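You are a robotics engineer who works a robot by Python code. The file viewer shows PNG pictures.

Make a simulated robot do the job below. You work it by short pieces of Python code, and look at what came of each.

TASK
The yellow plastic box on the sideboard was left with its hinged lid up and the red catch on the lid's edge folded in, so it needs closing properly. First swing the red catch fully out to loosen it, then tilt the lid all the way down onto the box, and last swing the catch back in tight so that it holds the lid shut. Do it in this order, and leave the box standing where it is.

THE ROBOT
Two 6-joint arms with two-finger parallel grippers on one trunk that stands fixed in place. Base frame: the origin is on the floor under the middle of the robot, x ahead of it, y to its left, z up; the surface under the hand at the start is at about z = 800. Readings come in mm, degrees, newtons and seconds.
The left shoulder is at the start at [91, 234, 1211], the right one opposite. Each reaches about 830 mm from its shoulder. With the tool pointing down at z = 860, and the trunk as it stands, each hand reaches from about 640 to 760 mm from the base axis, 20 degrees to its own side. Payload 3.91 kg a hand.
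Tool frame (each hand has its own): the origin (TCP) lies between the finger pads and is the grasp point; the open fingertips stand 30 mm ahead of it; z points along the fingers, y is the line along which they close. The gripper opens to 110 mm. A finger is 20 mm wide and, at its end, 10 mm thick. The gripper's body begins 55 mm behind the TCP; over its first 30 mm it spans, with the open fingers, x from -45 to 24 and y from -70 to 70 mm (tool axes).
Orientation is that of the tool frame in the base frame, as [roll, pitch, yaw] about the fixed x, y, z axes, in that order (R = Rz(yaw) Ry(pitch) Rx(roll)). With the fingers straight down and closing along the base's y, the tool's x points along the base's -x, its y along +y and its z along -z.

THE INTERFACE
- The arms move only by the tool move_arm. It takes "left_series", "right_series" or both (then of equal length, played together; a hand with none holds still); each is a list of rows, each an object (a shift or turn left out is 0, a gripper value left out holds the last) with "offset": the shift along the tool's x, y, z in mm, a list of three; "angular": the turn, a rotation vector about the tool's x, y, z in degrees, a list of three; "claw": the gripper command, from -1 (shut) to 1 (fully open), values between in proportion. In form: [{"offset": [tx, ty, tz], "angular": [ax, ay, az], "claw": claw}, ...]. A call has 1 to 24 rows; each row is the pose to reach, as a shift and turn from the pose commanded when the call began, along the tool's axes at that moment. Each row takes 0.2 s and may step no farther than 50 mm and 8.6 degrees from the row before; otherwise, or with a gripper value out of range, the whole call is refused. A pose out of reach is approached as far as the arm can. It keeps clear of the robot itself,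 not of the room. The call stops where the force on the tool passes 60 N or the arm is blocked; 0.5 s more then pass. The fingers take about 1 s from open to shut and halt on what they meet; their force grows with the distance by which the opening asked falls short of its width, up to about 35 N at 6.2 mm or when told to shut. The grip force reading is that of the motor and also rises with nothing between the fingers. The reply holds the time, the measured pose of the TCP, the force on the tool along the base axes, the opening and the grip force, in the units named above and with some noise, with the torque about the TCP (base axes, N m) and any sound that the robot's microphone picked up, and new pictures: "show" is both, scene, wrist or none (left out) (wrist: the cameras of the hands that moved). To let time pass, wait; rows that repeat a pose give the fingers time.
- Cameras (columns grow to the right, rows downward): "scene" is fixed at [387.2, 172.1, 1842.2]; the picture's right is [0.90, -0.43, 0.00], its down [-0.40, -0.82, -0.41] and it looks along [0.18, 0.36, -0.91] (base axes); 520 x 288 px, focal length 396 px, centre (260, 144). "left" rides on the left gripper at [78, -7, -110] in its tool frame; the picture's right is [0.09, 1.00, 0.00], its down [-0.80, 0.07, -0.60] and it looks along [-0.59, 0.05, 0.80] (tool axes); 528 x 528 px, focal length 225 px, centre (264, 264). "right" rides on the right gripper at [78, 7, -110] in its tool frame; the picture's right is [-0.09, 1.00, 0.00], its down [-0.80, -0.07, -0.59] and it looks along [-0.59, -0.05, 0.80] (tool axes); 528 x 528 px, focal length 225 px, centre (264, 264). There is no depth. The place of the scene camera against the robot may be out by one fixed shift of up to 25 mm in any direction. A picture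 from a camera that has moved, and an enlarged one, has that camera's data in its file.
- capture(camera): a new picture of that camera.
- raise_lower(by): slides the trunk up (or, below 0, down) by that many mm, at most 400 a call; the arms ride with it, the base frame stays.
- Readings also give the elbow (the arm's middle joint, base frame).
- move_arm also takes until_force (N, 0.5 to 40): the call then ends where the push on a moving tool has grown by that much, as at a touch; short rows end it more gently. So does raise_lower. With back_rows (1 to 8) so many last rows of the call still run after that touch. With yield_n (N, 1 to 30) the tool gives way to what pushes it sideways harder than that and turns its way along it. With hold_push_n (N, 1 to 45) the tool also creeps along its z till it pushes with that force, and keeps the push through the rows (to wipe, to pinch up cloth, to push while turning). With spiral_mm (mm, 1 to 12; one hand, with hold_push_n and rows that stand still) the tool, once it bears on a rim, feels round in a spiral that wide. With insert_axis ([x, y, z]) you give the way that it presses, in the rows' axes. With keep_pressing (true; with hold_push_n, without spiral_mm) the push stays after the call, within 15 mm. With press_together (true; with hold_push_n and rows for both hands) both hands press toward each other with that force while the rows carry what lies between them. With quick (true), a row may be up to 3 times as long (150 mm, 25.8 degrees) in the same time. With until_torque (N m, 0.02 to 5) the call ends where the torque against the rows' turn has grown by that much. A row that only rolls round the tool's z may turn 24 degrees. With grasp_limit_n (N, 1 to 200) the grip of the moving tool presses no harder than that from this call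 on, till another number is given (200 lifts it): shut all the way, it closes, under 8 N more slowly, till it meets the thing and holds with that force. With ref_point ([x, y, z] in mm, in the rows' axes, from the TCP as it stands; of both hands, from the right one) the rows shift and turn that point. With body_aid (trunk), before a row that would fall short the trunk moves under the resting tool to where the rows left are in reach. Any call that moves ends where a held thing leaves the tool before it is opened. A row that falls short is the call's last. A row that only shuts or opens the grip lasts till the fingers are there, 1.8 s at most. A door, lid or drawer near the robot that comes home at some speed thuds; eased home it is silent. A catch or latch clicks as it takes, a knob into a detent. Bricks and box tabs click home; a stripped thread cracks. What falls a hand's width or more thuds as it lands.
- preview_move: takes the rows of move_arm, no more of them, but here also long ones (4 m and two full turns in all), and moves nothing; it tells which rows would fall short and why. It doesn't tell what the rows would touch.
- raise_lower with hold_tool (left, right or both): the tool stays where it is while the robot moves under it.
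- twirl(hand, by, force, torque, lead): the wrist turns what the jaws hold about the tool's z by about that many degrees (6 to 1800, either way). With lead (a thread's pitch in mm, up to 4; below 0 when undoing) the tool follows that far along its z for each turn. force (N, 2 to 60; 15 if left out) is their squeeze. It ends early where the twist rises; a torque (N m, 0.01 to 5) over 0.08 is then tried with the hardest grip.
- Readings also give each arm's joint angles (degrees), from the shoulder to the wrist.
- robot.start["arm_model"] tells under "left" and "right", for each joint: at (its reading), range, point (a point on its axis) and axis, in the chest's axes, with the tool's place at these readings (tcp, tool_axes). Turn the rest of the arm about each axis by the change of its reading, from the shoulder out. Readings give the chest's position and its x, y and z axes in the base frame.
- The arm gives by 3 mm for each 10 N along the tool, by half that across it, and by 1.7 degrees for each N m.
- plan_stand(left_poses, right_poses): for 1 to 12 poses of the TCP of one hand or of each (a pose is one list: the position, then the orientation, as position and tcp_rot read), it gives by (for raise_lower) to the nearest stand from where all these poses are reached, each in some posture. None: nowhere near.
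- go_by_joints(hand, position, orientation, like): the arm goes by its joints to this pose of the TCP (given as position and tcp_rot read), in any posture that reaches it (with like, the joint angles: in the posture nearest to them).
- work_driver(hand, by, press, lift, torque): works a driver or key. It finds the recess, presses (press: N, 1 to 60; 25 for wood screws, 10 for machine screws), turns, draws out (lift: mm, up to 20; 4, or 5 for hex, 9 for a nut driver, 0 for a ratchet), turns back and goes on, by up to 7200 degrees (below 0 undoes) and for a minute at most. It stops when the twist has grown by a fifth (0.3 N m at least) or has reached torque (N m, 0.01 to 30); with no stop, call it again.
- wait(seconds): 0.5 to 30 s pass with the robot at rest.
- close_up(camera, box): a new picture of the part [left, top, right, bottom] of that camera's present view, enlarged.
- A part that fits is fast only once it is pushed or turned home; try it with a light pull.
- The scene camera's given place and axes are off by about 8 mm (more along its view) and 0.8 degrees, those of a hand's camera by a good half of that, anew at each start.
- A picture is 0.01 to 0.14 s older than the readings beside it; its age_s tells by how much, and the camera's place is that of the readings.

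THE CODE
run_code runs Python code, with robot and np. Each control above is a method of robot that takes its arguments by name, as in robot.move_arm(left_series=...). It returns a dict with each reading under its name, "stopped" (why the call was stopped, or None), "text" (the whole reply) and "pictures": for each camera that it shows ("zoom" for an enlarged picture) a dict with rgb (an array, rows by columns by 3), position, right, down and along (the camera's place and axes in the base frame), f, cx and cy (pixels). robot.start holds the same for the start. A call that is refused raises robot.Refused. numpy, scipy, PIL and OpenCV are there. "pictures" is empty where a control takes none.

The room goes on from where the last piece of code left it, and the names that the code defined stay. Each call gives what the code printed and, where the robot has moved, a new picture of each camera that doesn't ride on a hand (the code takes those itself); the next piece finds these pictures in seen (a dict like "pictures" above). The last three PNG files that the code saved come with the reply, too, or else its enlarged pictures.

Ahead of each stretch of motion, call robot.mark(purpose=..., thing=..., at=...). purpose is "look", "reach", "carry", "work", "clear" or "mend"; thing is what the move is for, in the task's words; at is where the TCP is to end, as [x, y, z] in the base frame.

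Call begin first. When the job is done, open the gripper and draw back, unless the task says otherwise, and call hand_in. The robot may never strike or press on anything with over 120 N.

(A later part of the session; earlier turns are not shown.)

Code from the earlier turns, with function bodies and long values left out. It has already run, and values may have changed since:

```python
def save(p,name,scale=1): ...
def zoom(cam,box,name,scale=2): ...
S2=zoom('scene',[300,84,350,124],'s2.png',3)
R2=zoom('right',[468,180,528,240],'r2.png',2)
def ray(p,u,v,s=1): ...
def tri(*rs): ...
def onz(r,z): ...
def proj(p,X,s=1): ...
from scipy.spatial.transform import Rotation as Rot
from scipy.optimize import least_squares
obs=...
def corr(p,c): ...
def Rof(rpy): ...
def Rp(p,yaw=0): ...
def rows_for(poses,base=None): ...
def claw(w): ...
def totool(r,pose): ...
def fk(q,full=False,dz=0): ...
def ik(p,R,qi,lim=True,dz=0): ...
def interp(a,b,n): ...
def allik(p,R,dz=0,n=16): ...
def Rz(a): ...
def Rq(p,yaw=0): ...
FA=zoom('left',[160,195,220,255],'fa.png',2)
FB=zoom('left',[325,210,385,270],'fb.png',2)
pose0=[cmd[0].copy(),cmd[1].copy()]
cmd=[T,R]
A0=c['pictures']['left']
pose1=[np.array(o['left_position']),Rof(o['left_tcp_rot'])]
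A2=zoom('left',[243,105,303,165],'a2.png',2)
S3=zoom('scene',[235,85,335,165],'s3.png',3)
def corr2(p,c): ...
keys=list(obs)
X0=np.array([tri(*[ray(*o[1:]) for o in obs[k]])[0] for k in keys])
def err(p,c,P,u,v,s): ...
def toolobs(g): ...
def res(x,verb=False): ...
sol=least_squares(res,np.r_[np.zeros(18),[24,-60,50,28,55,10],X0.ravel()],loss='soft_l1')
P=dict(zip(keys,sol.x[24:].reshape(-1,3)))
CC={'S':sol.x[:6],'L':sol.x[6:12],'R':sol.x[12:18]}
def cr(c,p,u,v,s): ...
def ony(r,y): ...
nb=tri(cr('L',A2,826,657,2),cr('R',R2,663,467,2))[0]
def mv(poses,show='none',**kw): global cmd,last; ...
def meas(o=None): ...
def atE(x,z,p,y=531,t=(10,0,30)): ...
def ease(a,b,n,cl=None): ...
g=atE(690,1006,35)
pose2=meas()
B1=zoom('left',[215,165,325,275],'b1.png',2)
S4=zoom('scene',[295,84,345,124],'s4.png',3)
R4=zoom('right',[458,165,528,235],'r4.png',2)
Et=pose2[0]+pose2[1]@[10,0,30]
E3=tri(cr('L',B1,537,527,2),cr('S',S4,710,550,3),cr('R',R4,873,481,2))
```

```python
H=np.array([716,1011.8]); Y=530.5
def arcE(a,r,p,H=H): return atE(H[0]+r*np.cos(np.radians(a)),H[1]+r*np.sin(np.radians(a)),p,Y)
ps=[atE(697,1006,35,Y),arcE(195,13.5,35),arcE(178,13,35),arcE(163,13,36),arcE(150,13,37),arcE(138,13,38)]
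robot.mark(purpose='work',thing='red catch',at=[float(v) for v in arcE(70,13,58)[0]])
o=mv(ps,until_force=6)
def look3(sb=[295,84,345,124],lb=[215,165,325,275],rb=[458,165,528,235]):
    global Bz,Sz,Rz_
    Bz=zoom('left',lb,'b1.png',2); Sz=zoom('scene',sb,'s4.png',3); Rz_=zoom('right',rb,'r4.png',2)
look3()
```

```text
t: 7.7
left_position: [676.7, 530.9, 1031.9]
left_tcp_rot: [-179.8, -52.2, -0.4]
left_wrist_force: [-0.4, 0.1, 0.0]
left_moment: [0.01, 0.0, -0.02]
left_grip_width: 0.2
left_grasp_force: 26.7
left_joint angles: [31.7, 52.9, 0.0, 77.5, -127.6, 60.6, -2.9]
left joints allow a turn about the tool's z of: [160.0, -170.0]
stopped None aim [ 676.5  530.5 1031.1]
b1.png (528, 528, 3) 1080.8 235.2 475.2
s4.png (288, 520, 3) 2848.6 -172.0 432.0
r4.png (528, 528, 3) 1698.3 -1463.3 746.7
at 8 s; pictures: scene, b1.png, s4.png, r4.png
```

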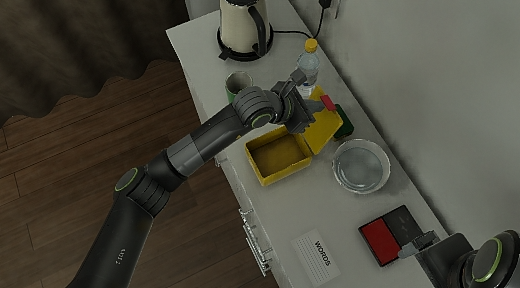

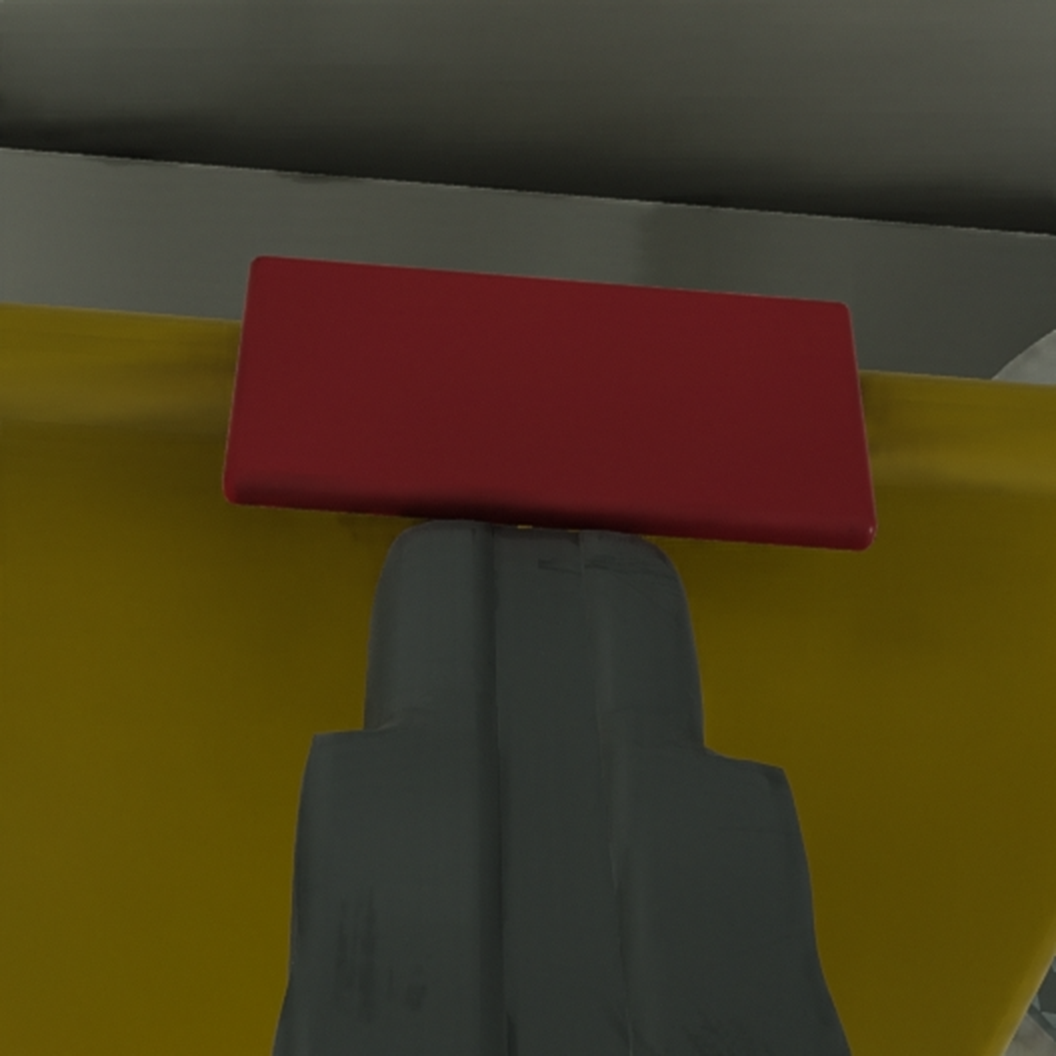

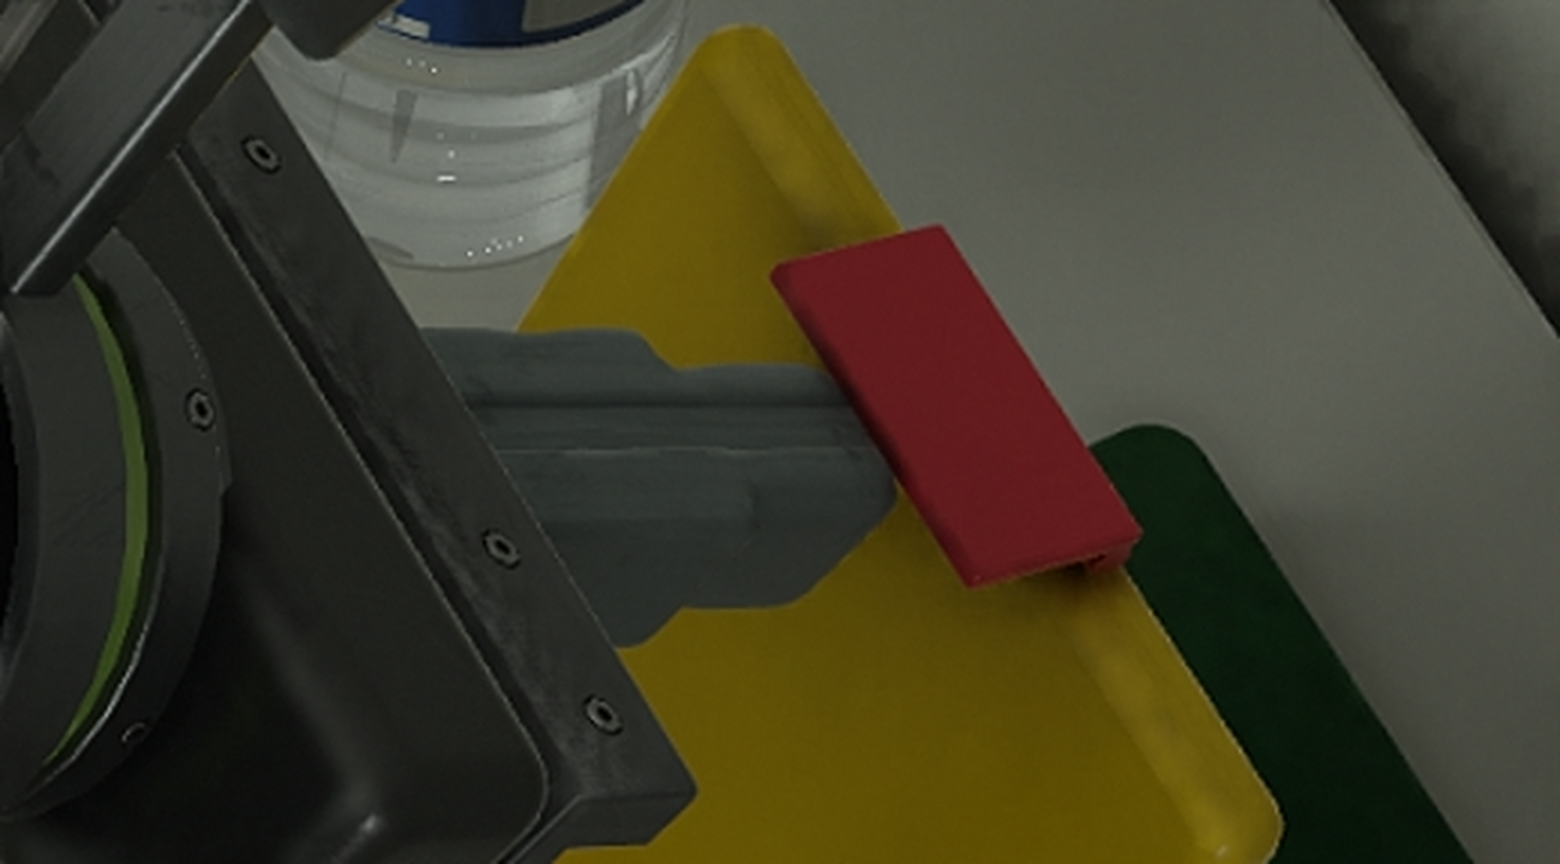

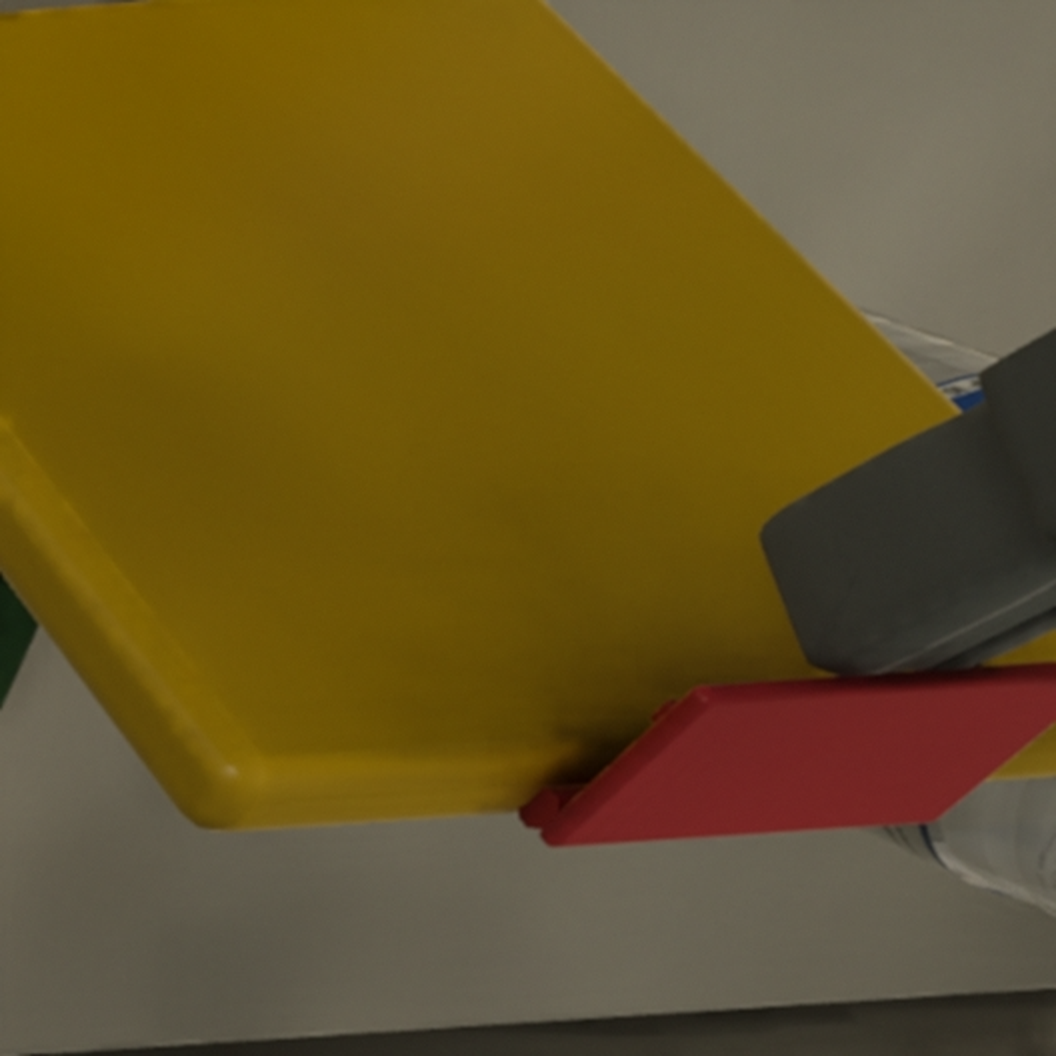

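```python
pose3=meas()
print('E',(pose3[0]+pose3[1]@[10,0,30]).round(1))
for n,rr in {'cfr':[cr('L',Bz,877,522,2),cr('S',Sz,972,583,3),cr('R',Rz_,706,694,2)],'crr':[cr('L',Bz,849,303,2),cr('S',Sz,1142,535,3),cr('R',Rz_,552,847,2)],'crl':[cr('L',Bz,251,256,2),cr('S',Sz,941,224,3),cr('R',Rz_,937,821,2)]}.items():
    print(n,tri(*rr))
S5=zoom('scene',[232,80,352,195],'s1.png',3)
R5=zoom('right',[408,50,528,230],'r1.png',2)
```

```text
E [ 706.5  530.8 1021.4]
cfr (array([ 707.1,  508.8, 1022.7]), [0.6, 1.2, 0.6])
crr (array([ 729.8,  509. , 1014.9]), [1.0, 1.5, 0.6])
crl (array([ 730.6,  554.5, 1013.2]), [0.9, 1.4, 0.6])
s1.png (288, 520, 3) 990.8 179.9 160.3
r1.png (528, 528, 3) 660.5 -246.4 627.7
at 8 s; pictures: s1.png, r1.png
```

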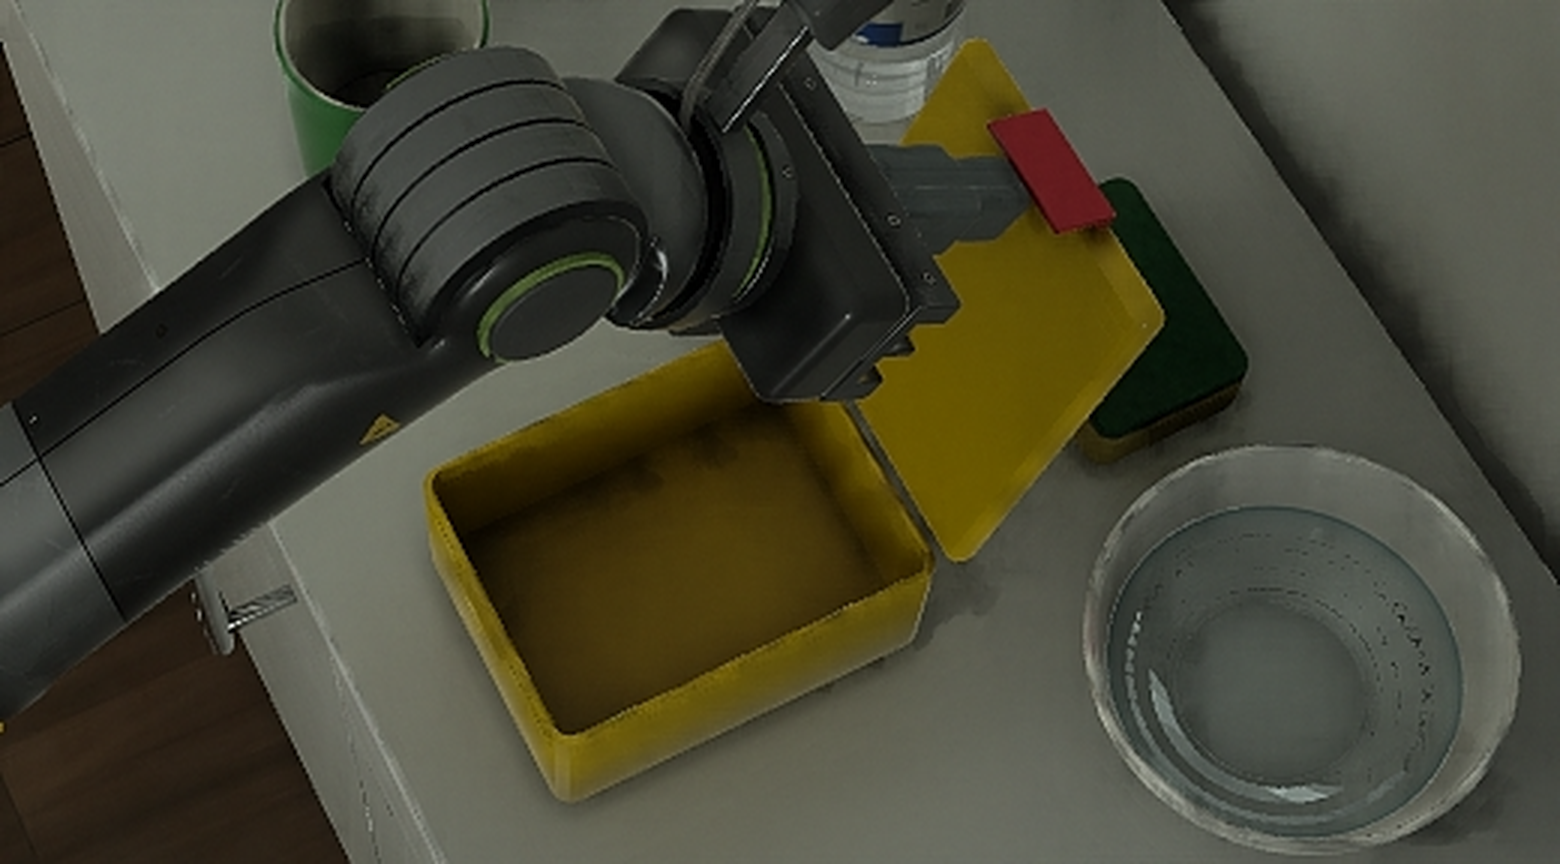

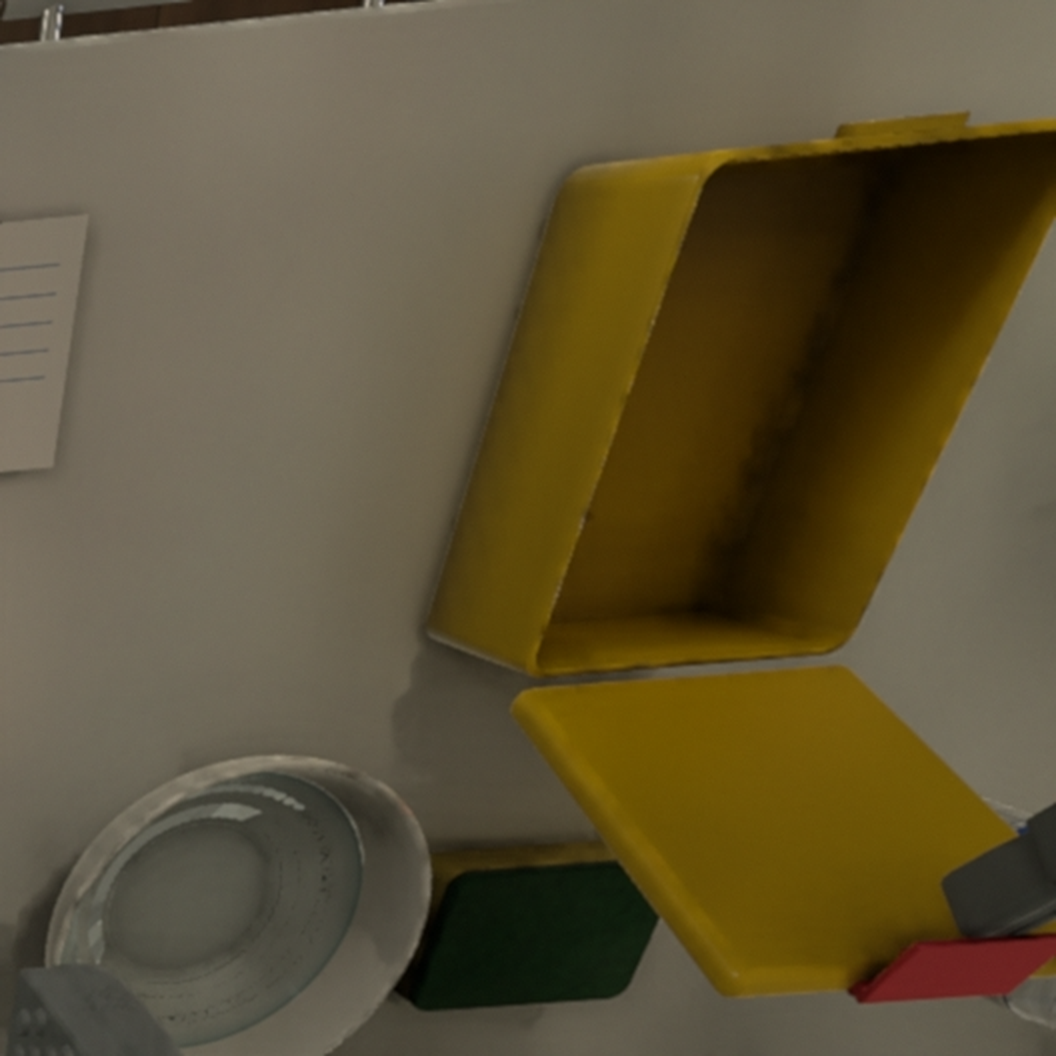

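```python
H=np.array([726,1011.5]); Y=531.2
for p,yaw in [(0,60),(20,60),(0,75)]:
    R=Rq(p,yaw); print(robot.plan_stand(right_poses=[[520,470,860]+[float(v) for v in Rot.from_matrix(R).as_euler('xyz',degrees=True)]])['text'])
def rotabout(pose,C,deg):
    # deg>0: clockwise seen with x right, z up (hand pitches down)
    Q=Rot.from_euler('y',deg,degrees=True).as_matrix(); c=np.array([C[0],pose[0][1],C[1]])
    return (c+Q@(pose[0]-c),Q@pose[1])
qc=np.array(last['left_joint angles'])
for dz in (0,-120,120):
    print('dz',dz); q=qc.copy()
    g0=atE(720,1021,0,Y,(0,0,30))
    for th in (70,65,60,40,20,10,0,-5,-10,-15,-20,-25):
        g=rotabout(g0,H,th); q,e=ik(g[0],g[1],q if th<60 else qc,dz=dz); J=fk(q,True,dz)[2]; print(th,g[0].round(),q.round(),round(e,1),J[3].round(),J[5].round())
```

```text
by: None
by: None
by: None
dz 0
70 [ 723.  531. 1049.] [  72.   42.    0.   22. -151.   84.  -23.] 0.0 [ 397.  409. 1186.] [ 658.  531. 1227.]
65 [ 719.  531. 1048.] [  64.   44.    0.   37. -145.   85.  -19.] 0.0 [ 378.  427. 1145.] [ 639.  531. 1220.]
60 [ 716.  531. 1047.] [  58.   45.    0.   46. -141.   83.  -16.] 0.0 [ 361.  441. 1120.] [ 621.  531. 1212.]
40 [ 705.  531. 1042.] [  40.   49.    0.   67. -130.   64.   -8.] 0.0 [ 292.  480. 1062.] [ 559.  531. 1164.]
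20 [ 695.  531. 1033.] [  28.   50.    0.   75. -125.   37.   -8.] 0.0 [ 238.  493. 1025.] [ 517.  531. 1098.]
10 [ 692.  531. 1027.] [  24.   49.    0.   75. -120.   24.  -14.] 0.0 [ 222.  489. 1009.] [ 505.  531. 1060.]
0 [ 690.  531. 1021.] [ 22.  46.   0.  72. -94.  11. -41.] 0.0 [215. 480. 993.] [ 500.  531. 1021.]
-5 [ 689.  531. 1018.] [ 21.  45.   0.  70. -54.   9. -83.] 0.0 [216. 473. 986.] [ 500.  531. 1001.]
-10 [ 689.  531. 1015.] [  22.   43.    0.   66.  -17.   12. -121.] 0.0 [219. 465. 980.] [502. 531. 982.]
-15 [ 689.  531. 1011.] [  22.   41.    0.   62.   -1.   19. -139.] 0.0 [224. 457. 975.] [505. 531. 962.]
-20 [ 689.  531. 1008.] [  24.   39.    0.   58.    6.   27. -146.] 0.0 [233. 448. 972.] [510. 531. 943.]
-25 [ 689.  531. 1005.] [  26.   38.    0.   52.    9.   35. -150.] 0.0 [245. 439. 971.] [517. 531. 925.]
dz -120
70 [ 723.  531. 1049.] [  91.   44.    0.    7. -159.   86.  -26.] 5.6 [ 400.  393. 1171.] [ 652.  528. 1226.]
65 [ 719.  531. 1048.] [  80.   46.    0.   28. -151.   92.  -21.] 0.0 [ 395.  416. 1113.] [ 639.  531. 1220.]
60 [ 716.  531. 1047.] [  72.   47.    0.   40. -145.   93.  -17.] 0.0 [ 382.  434. 1078.] [ 621.  531. 1212.]
40 [ 705.  531. 1042.] [  53.   54.    0.   67. -130.   77.   -6.] 0.0 [ 321.  485. 1004.] [ 559.  531. 1164.]
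20 [ 695.  531. 1033.] [  37.   57.    0.   79. -125.   50.   -0.] 0.0 [260. 513. 963.] [ 517.  531. 1098.]
10 [ 692.  531. 1027.] [  31.   57.    0.   82. -125.   36.    1.] 0.0 [238. 517. 945.] [ 505.  531. 1060.]
0 [ 690.  531. 1021.] [  27.   55.    0.   82. -125.   21.   -1.] 0.0 [226. 513. 926.] [ 500.  531. 1021.]
-5 [ 689.  531. 1018.] [  26.   54.    0.   81. -122.   14.   -5.] 0.0 [223. 508. 917.] [ 500.  531. 1001.]
-10 [ 689.  531. 1015.] [  25.   52.    0.   79. -110.    8.  -19.] 0.0 [222. 503. 907.] [502. 531. 982.]
-15 [ 689.  531. 1011.] [ 25.  50.   0.  77. -47.   4. -84.] 0.0 [224. 495. 898.] [505. 531. 962.]
-20 [ 689.  531. 1008.] [  25.   48.    0.   74.    6.    9. -138.] 0.0 [228. 487. 890.] [510. 531. 943.]
-25 [ 689.  531. 1005.] [  26.   46.    0.   70.   16.   16. -150.] 0.0 [234. 478. 883.] [517. 531. 925.]
dz 120
70 [ 723.  531. 1049.] [  69.   38.    0.    7. -149.   66.  -29.] 3.9 [ 401.  394. 1278.] [ 654.  529. 1227.]
65 [ 719.  531. 1048.] [  58.   39.    0.   27. -144.   70.  -23.] 0.0 [ 373.  414. 1223.] [ 639.  531. 1220.]
60 [ 716.  531. 1047.] [  51.   40.    0.   38. -140.   69.  -20.] 0.0 [ 350.  427. 1194.] [ 621.  531. 1212.]
40 [ 705.  531. 1042.] [  34.   43.    0.   58. -130.   50.  -17.] 0.0 [ 280.  455. 1135.] [ 559.  531. 1164.]
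20 [ 695.  531. 1033.] [  25.   41.    0.   62. -114.   25.  -30.] 0.0 [ 236.  457. 1102.] [ 517.  531. 1098.]
10 [ 692.  531. 1027.] [ 23.  40.   0.  59. -81.  16. -63.] 0.0 [ 228.  449. 1090.] [ 505.  531. 1060.]
0 [ 690.  531. 1021.] [  23.   37.    0.   52.  -28.   19. -118.] 0.0 [ 231.  437. 1081.] [ 500.  531. 1021.]
-5 [ 689.  531. 1018.] [  24.   36.    0.   46.  -14.   26. -133.] 0.0 [ 239.  430. 1080.] [ 500.  531. 1001.]
-10 [ 689.  531. 1015.] [  26.   34.    0.   39.   -6.   34. -142.] 0.0 [ 252.  422. 1082.] [502. 531. 982.]
-15 [ 689.  531. 1011.] [  30.   33.    0.   29.   -2.   45. -147.] 0.0 [ 272.  412. 1089.] [505. 531. 962.]
-20 [ 689.  531. 1008.] [  40.   32.    0.    7.   -1.   62. -150.] 2.1 [ 320.  396. 1120.] [509. 530. 945.]
-25 [ 689.  531. 1005.] [  39.   31.    0.    7.    2.   65. -152.] 15.5 [ 318.  392. 1116.] [507. 523. 937.]
at 8 s; pictures: scene
```

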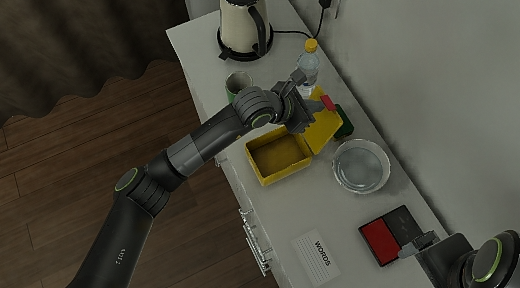

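```python
H=np.array([726.8,1010.7]); Y=531.0
TIP=(0,0,30)
def atT(x,z,p,cl=None,y=None): 
    a=atE(x,z,p,Y if y is None else y,TIP); return (a[0],a[1],cl)
c=claw(58)
ps=[atT(697.5,1014,35,c),atT(696,1015,29,c),atT(696,1016.5,23,c),atT(697,1018,17,c),atT(698.5,1019.5,12,c),atT(700.5,1020.5,8,c),atT(703.5,1021.2,5.5,c),atT(709,1021.3,4,c),atT(715,1021.3,4,c),atT(719,1021.3,4,c),atT(720.8,1021.3,4,c)]
print(robot.preview_move(left_series=rows_for(ps))['text'])
robot.mark(purpose='reach',thing='red catch',at=[float(v) for v in ps[-1][0]])
o=mv(ps,until_force=5)
look3(sb=[298,84,348,124],lb=[215,175,325,285])
```

```text
every row is in reach
t: 10.8
left_position: [690.9, 531.7, 1022.8]
left_tcp_rot: [178.5, -85.6, 1.4]
left_wrist_force: [-0.7, 0.2, 0.6]
left_moment: [0.0, 0.02, 0.01]
left_grip_width: 58.4
left_grasp_force: 0.0
left_joint angles: [21.5, 47.6, 0.0, 75.2, -112.6, 15.9, -21.6]
left joints allow a turn about the tool's z of: [150.0, -190.0]
stopped None aim [ 690.9  531.  1023.4]
b1.png (528, 528, 3) 1080.8 235.2 427.2
s4.png (288, 520, 3) 2848.6 -193.6 432.0
r4.png (528, 528, 3) 1698.3 -1463.3 746.7
at 11 s; pictures: scene, b1.png, s4.png, r4.png
```

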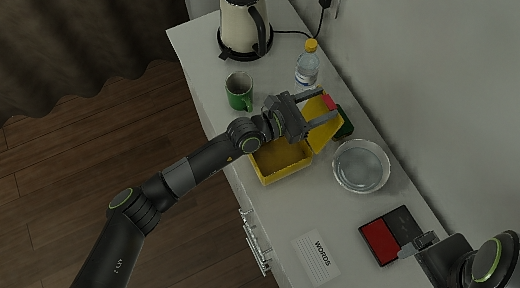

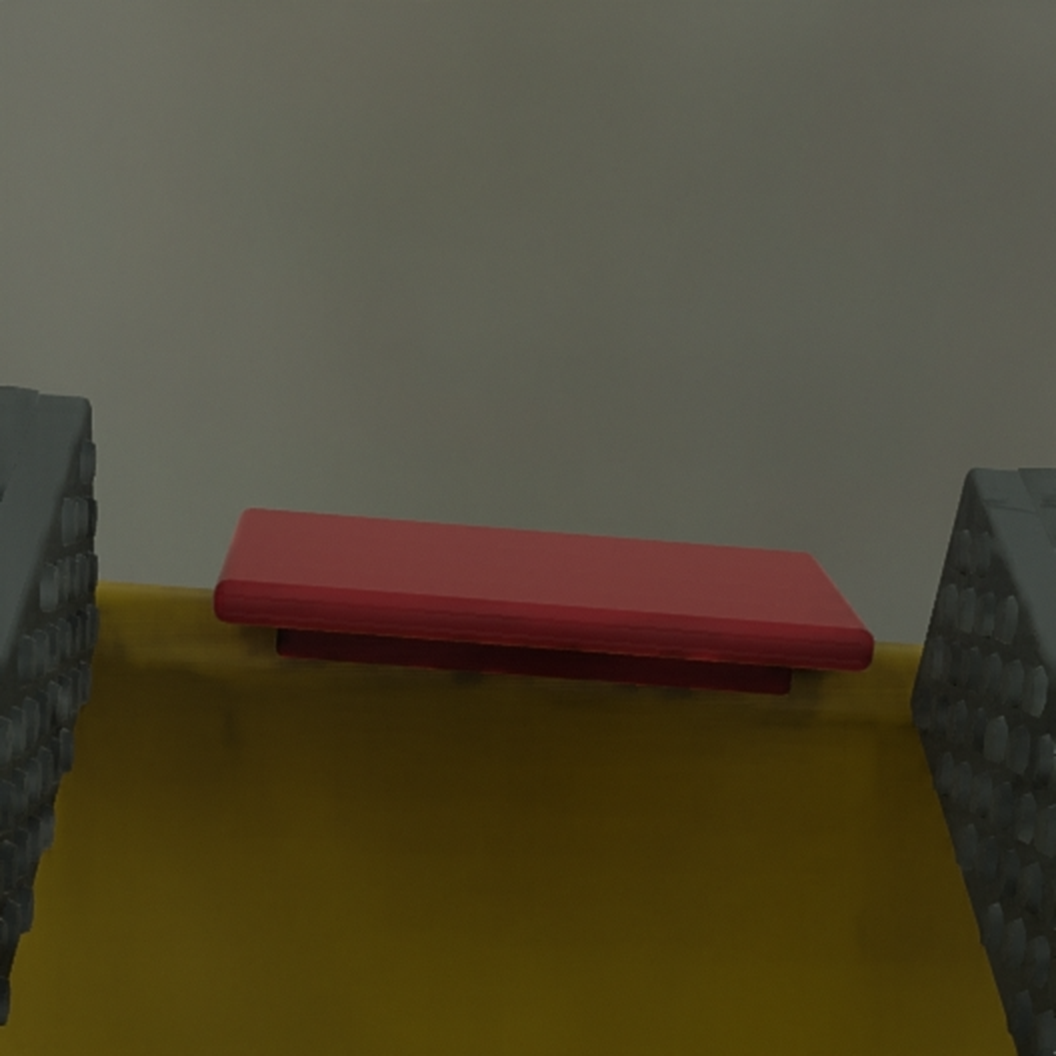

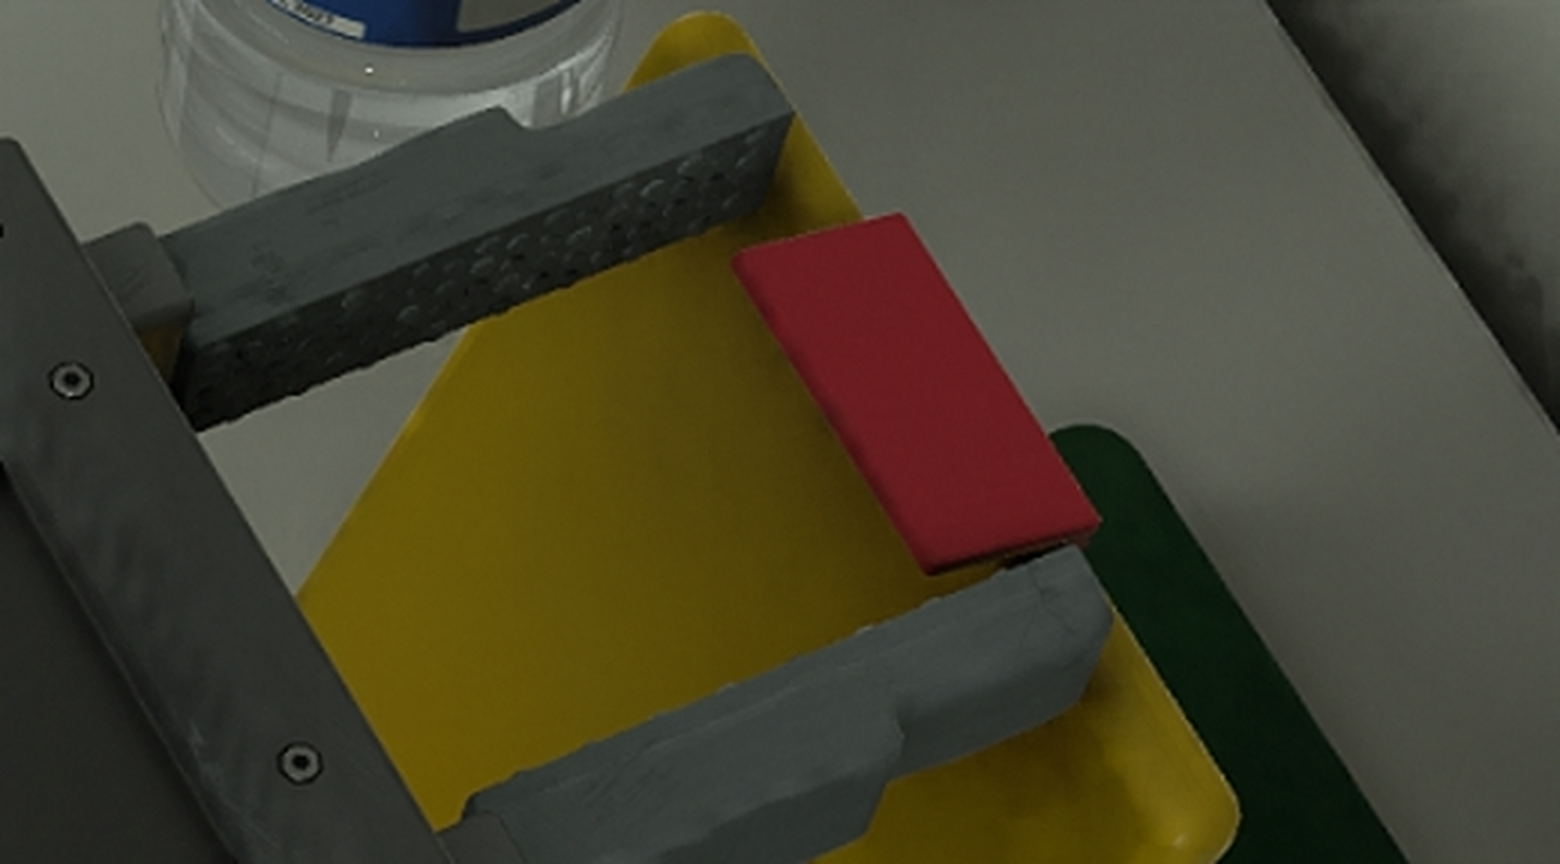

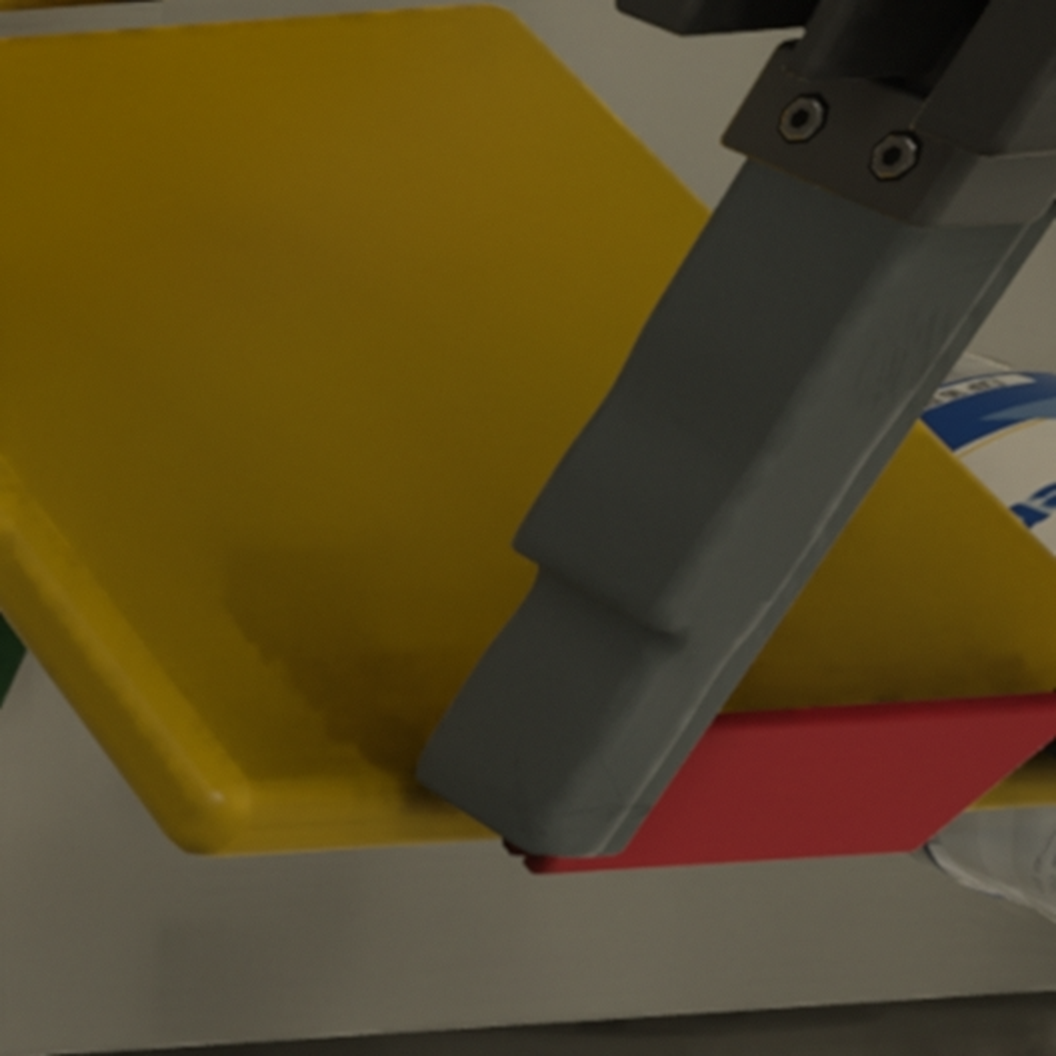

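```python
pose4=meas()
print('tip',(pose4[0]+pose4[1]@[0,0,30]).round(1),'corner L',(pose4[0]+pose4[1]@[10,-30,30]).round(1),'corner R',(pose4[0]+pose4[1]@[10,30,30]).round(1))
print('fingerL',tri(cr('L',Bz,90,397,2),cr('S',Sz,796,111,3)),'fingerR',tri(cr('L',Bz,971,467,2),cr('S',Sz,1076,541,3),cr('R',Rz_,622,855,2)))
for n,rr in {'cfr':[cr('L',Bz,875,632,2),cr('S',Sz,931,569,3)],'crr':[cr('L',Bz,808,552,2),cr('S',Sz,1102,521,3),cr('R',Rz_,535,874,2)],'crl':[cr('L',Bz,244,507,2),cr('S',Sz,901,211,3),cr('R',Rz_,918,849,2)]}.items():
    print(n,tri(*rr))
S5=zoom('scene',[232,80,352,195],'s1.png',3)
R5=zoom('right',[408,50,528,230],'r1.png',2)
```

```text
tip [ 720.8  531.6 1020.5] corner L [ 721.6  561.7 1030.4] corner R [ 721.5  501.7 1030.5]
fingerL (array([ 725.2,  564.4, 1027.3]), [0.0, 0.0]) fingerR (array([ 722.9,  501.9, 1029.9]), [1.0, 1.4, 0.9])
cfr (array([ 711.2,  508.7, 1022.5]), [0.5, 0.5])
crr (array([ 733.5,  509.3, 1014.7]), [0.6, 1.3, 1.0])
crl (array([ 733.9,  554. , 1014. ]), [0.3, 1.1, 0.9])
s1.png (288, 520, 3) 990.8 179.9 160.3
r1.png (528, 528, 3) 660.5 -246.4 627.7
at 11 s; pictures: s1.png, r1.png
```

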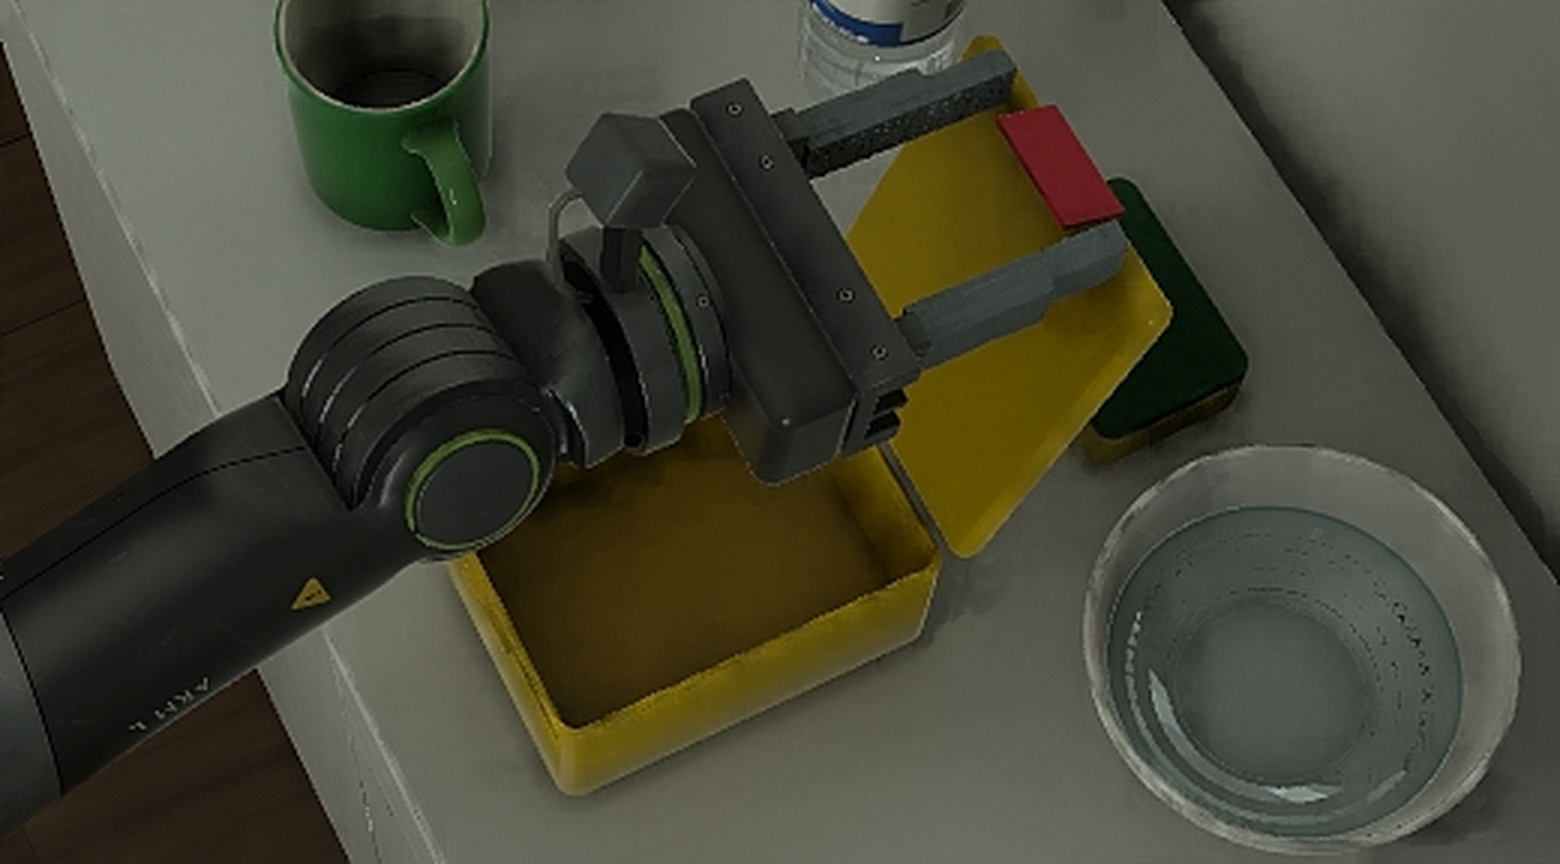

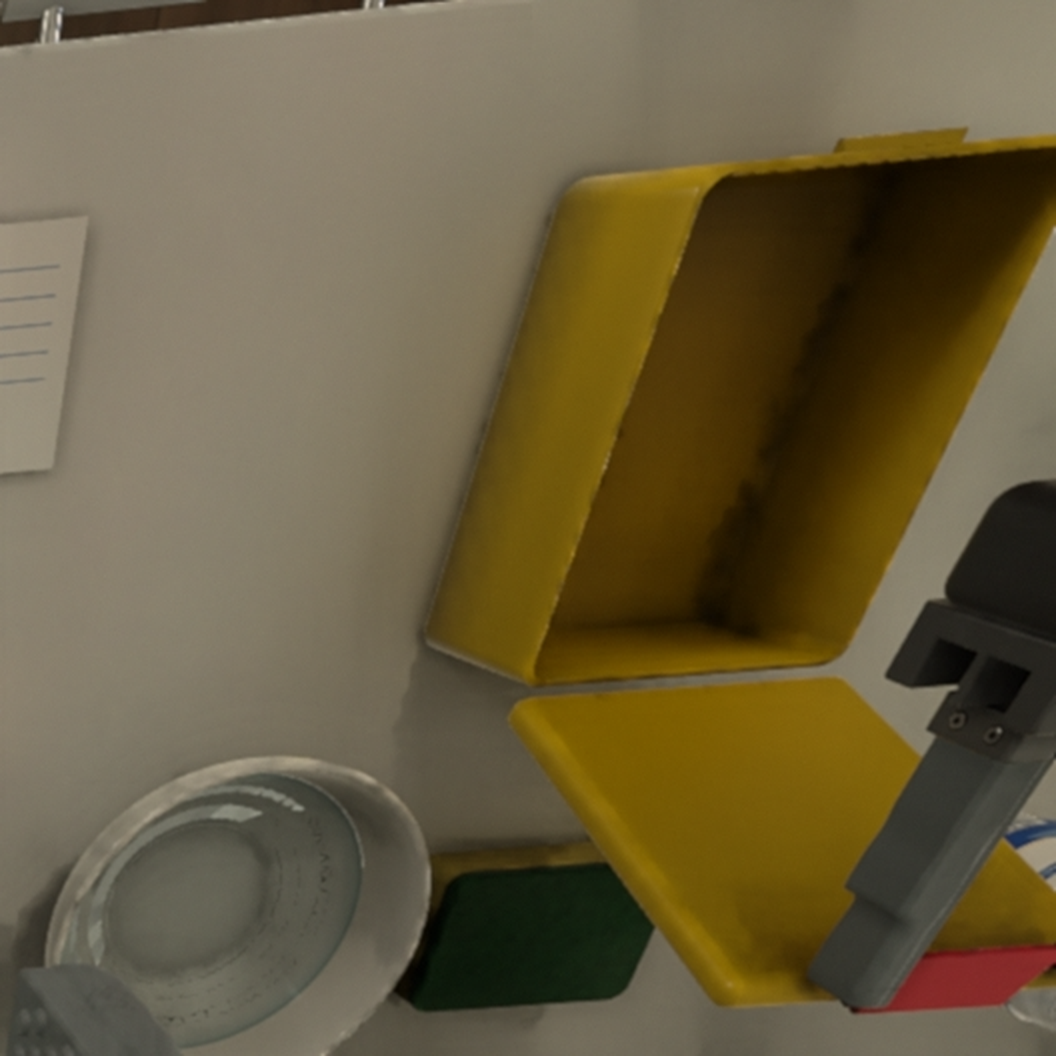

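```python
H=np.array([729.2,1010.8]); Y=530.5
g=atT(724,1024,4)
robot.mark(purpose='work',thing='red catch',at=[float(v) for v in rotabout(g,H,58)[0]])
o=mv([atT(722,1023.6,4),g,(g[0],g[1],-1)],grasp_limit_n=30)
o=mv([rotabout(g,H,a) for a in (1.5,4,7,10.5,14,18,21.5,24)])
look3(sb=[298,84,348,124],lb=[215,175,325,285])
S5=zoom('scene',[232,80,352,195],'s4.png',3)
```

```text
t: 12.7
left_position: [694.3, 530.2, 1025.2]
left_tcp_rot: [-179.7, -86.3, -0.4]
left_wrist_force: [0.6, 0.4, 0.7]
left_moment: [0.02, 0.0, 0.01]
left_grip_width: 42.8
left_grasp_force: 27.2
left_joint angles: [22.0, 47.2, 0.0, 75.0, -113.3, 15.4, -21.4]
left joints allow a turn about the tool's z of: [150.0, -190.0]
stopped None aim [ 694.1  530.5 1026.1]
t: 15.4
left_position: [703.3, 530.3, 1038.5]
left_tcp_rot: [-180.0, -62.0, 0.1]
left_wrist_force: [-1.1, -0.8, -0.8]
left_moment: [0.03, 0.0, 0.01]
left_grip_width: 42.8
left_grasp_force: 27.2
left_joint angles: [32.1, 50.5, 0.0, 74.6, -128.0, 49.0, -5.3]
left joints allow a turn about the tool's z of: [160.0, -180.0]
stopped None aim [ 703.3  530.5 1039.1]
b1.png (528, 528, 3) 1080.8 235.2 427.2
s4.png (288, 520, 3) 2848.6 -193.6 432.0
r4.png (528, 528, 3) 1698.3 -1463.3 746.7
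s4.png (288, 520, 3) 990.8 179.9 160.3
at 15 s; pictures: scene, b1.png, r4.png, s4.png
```

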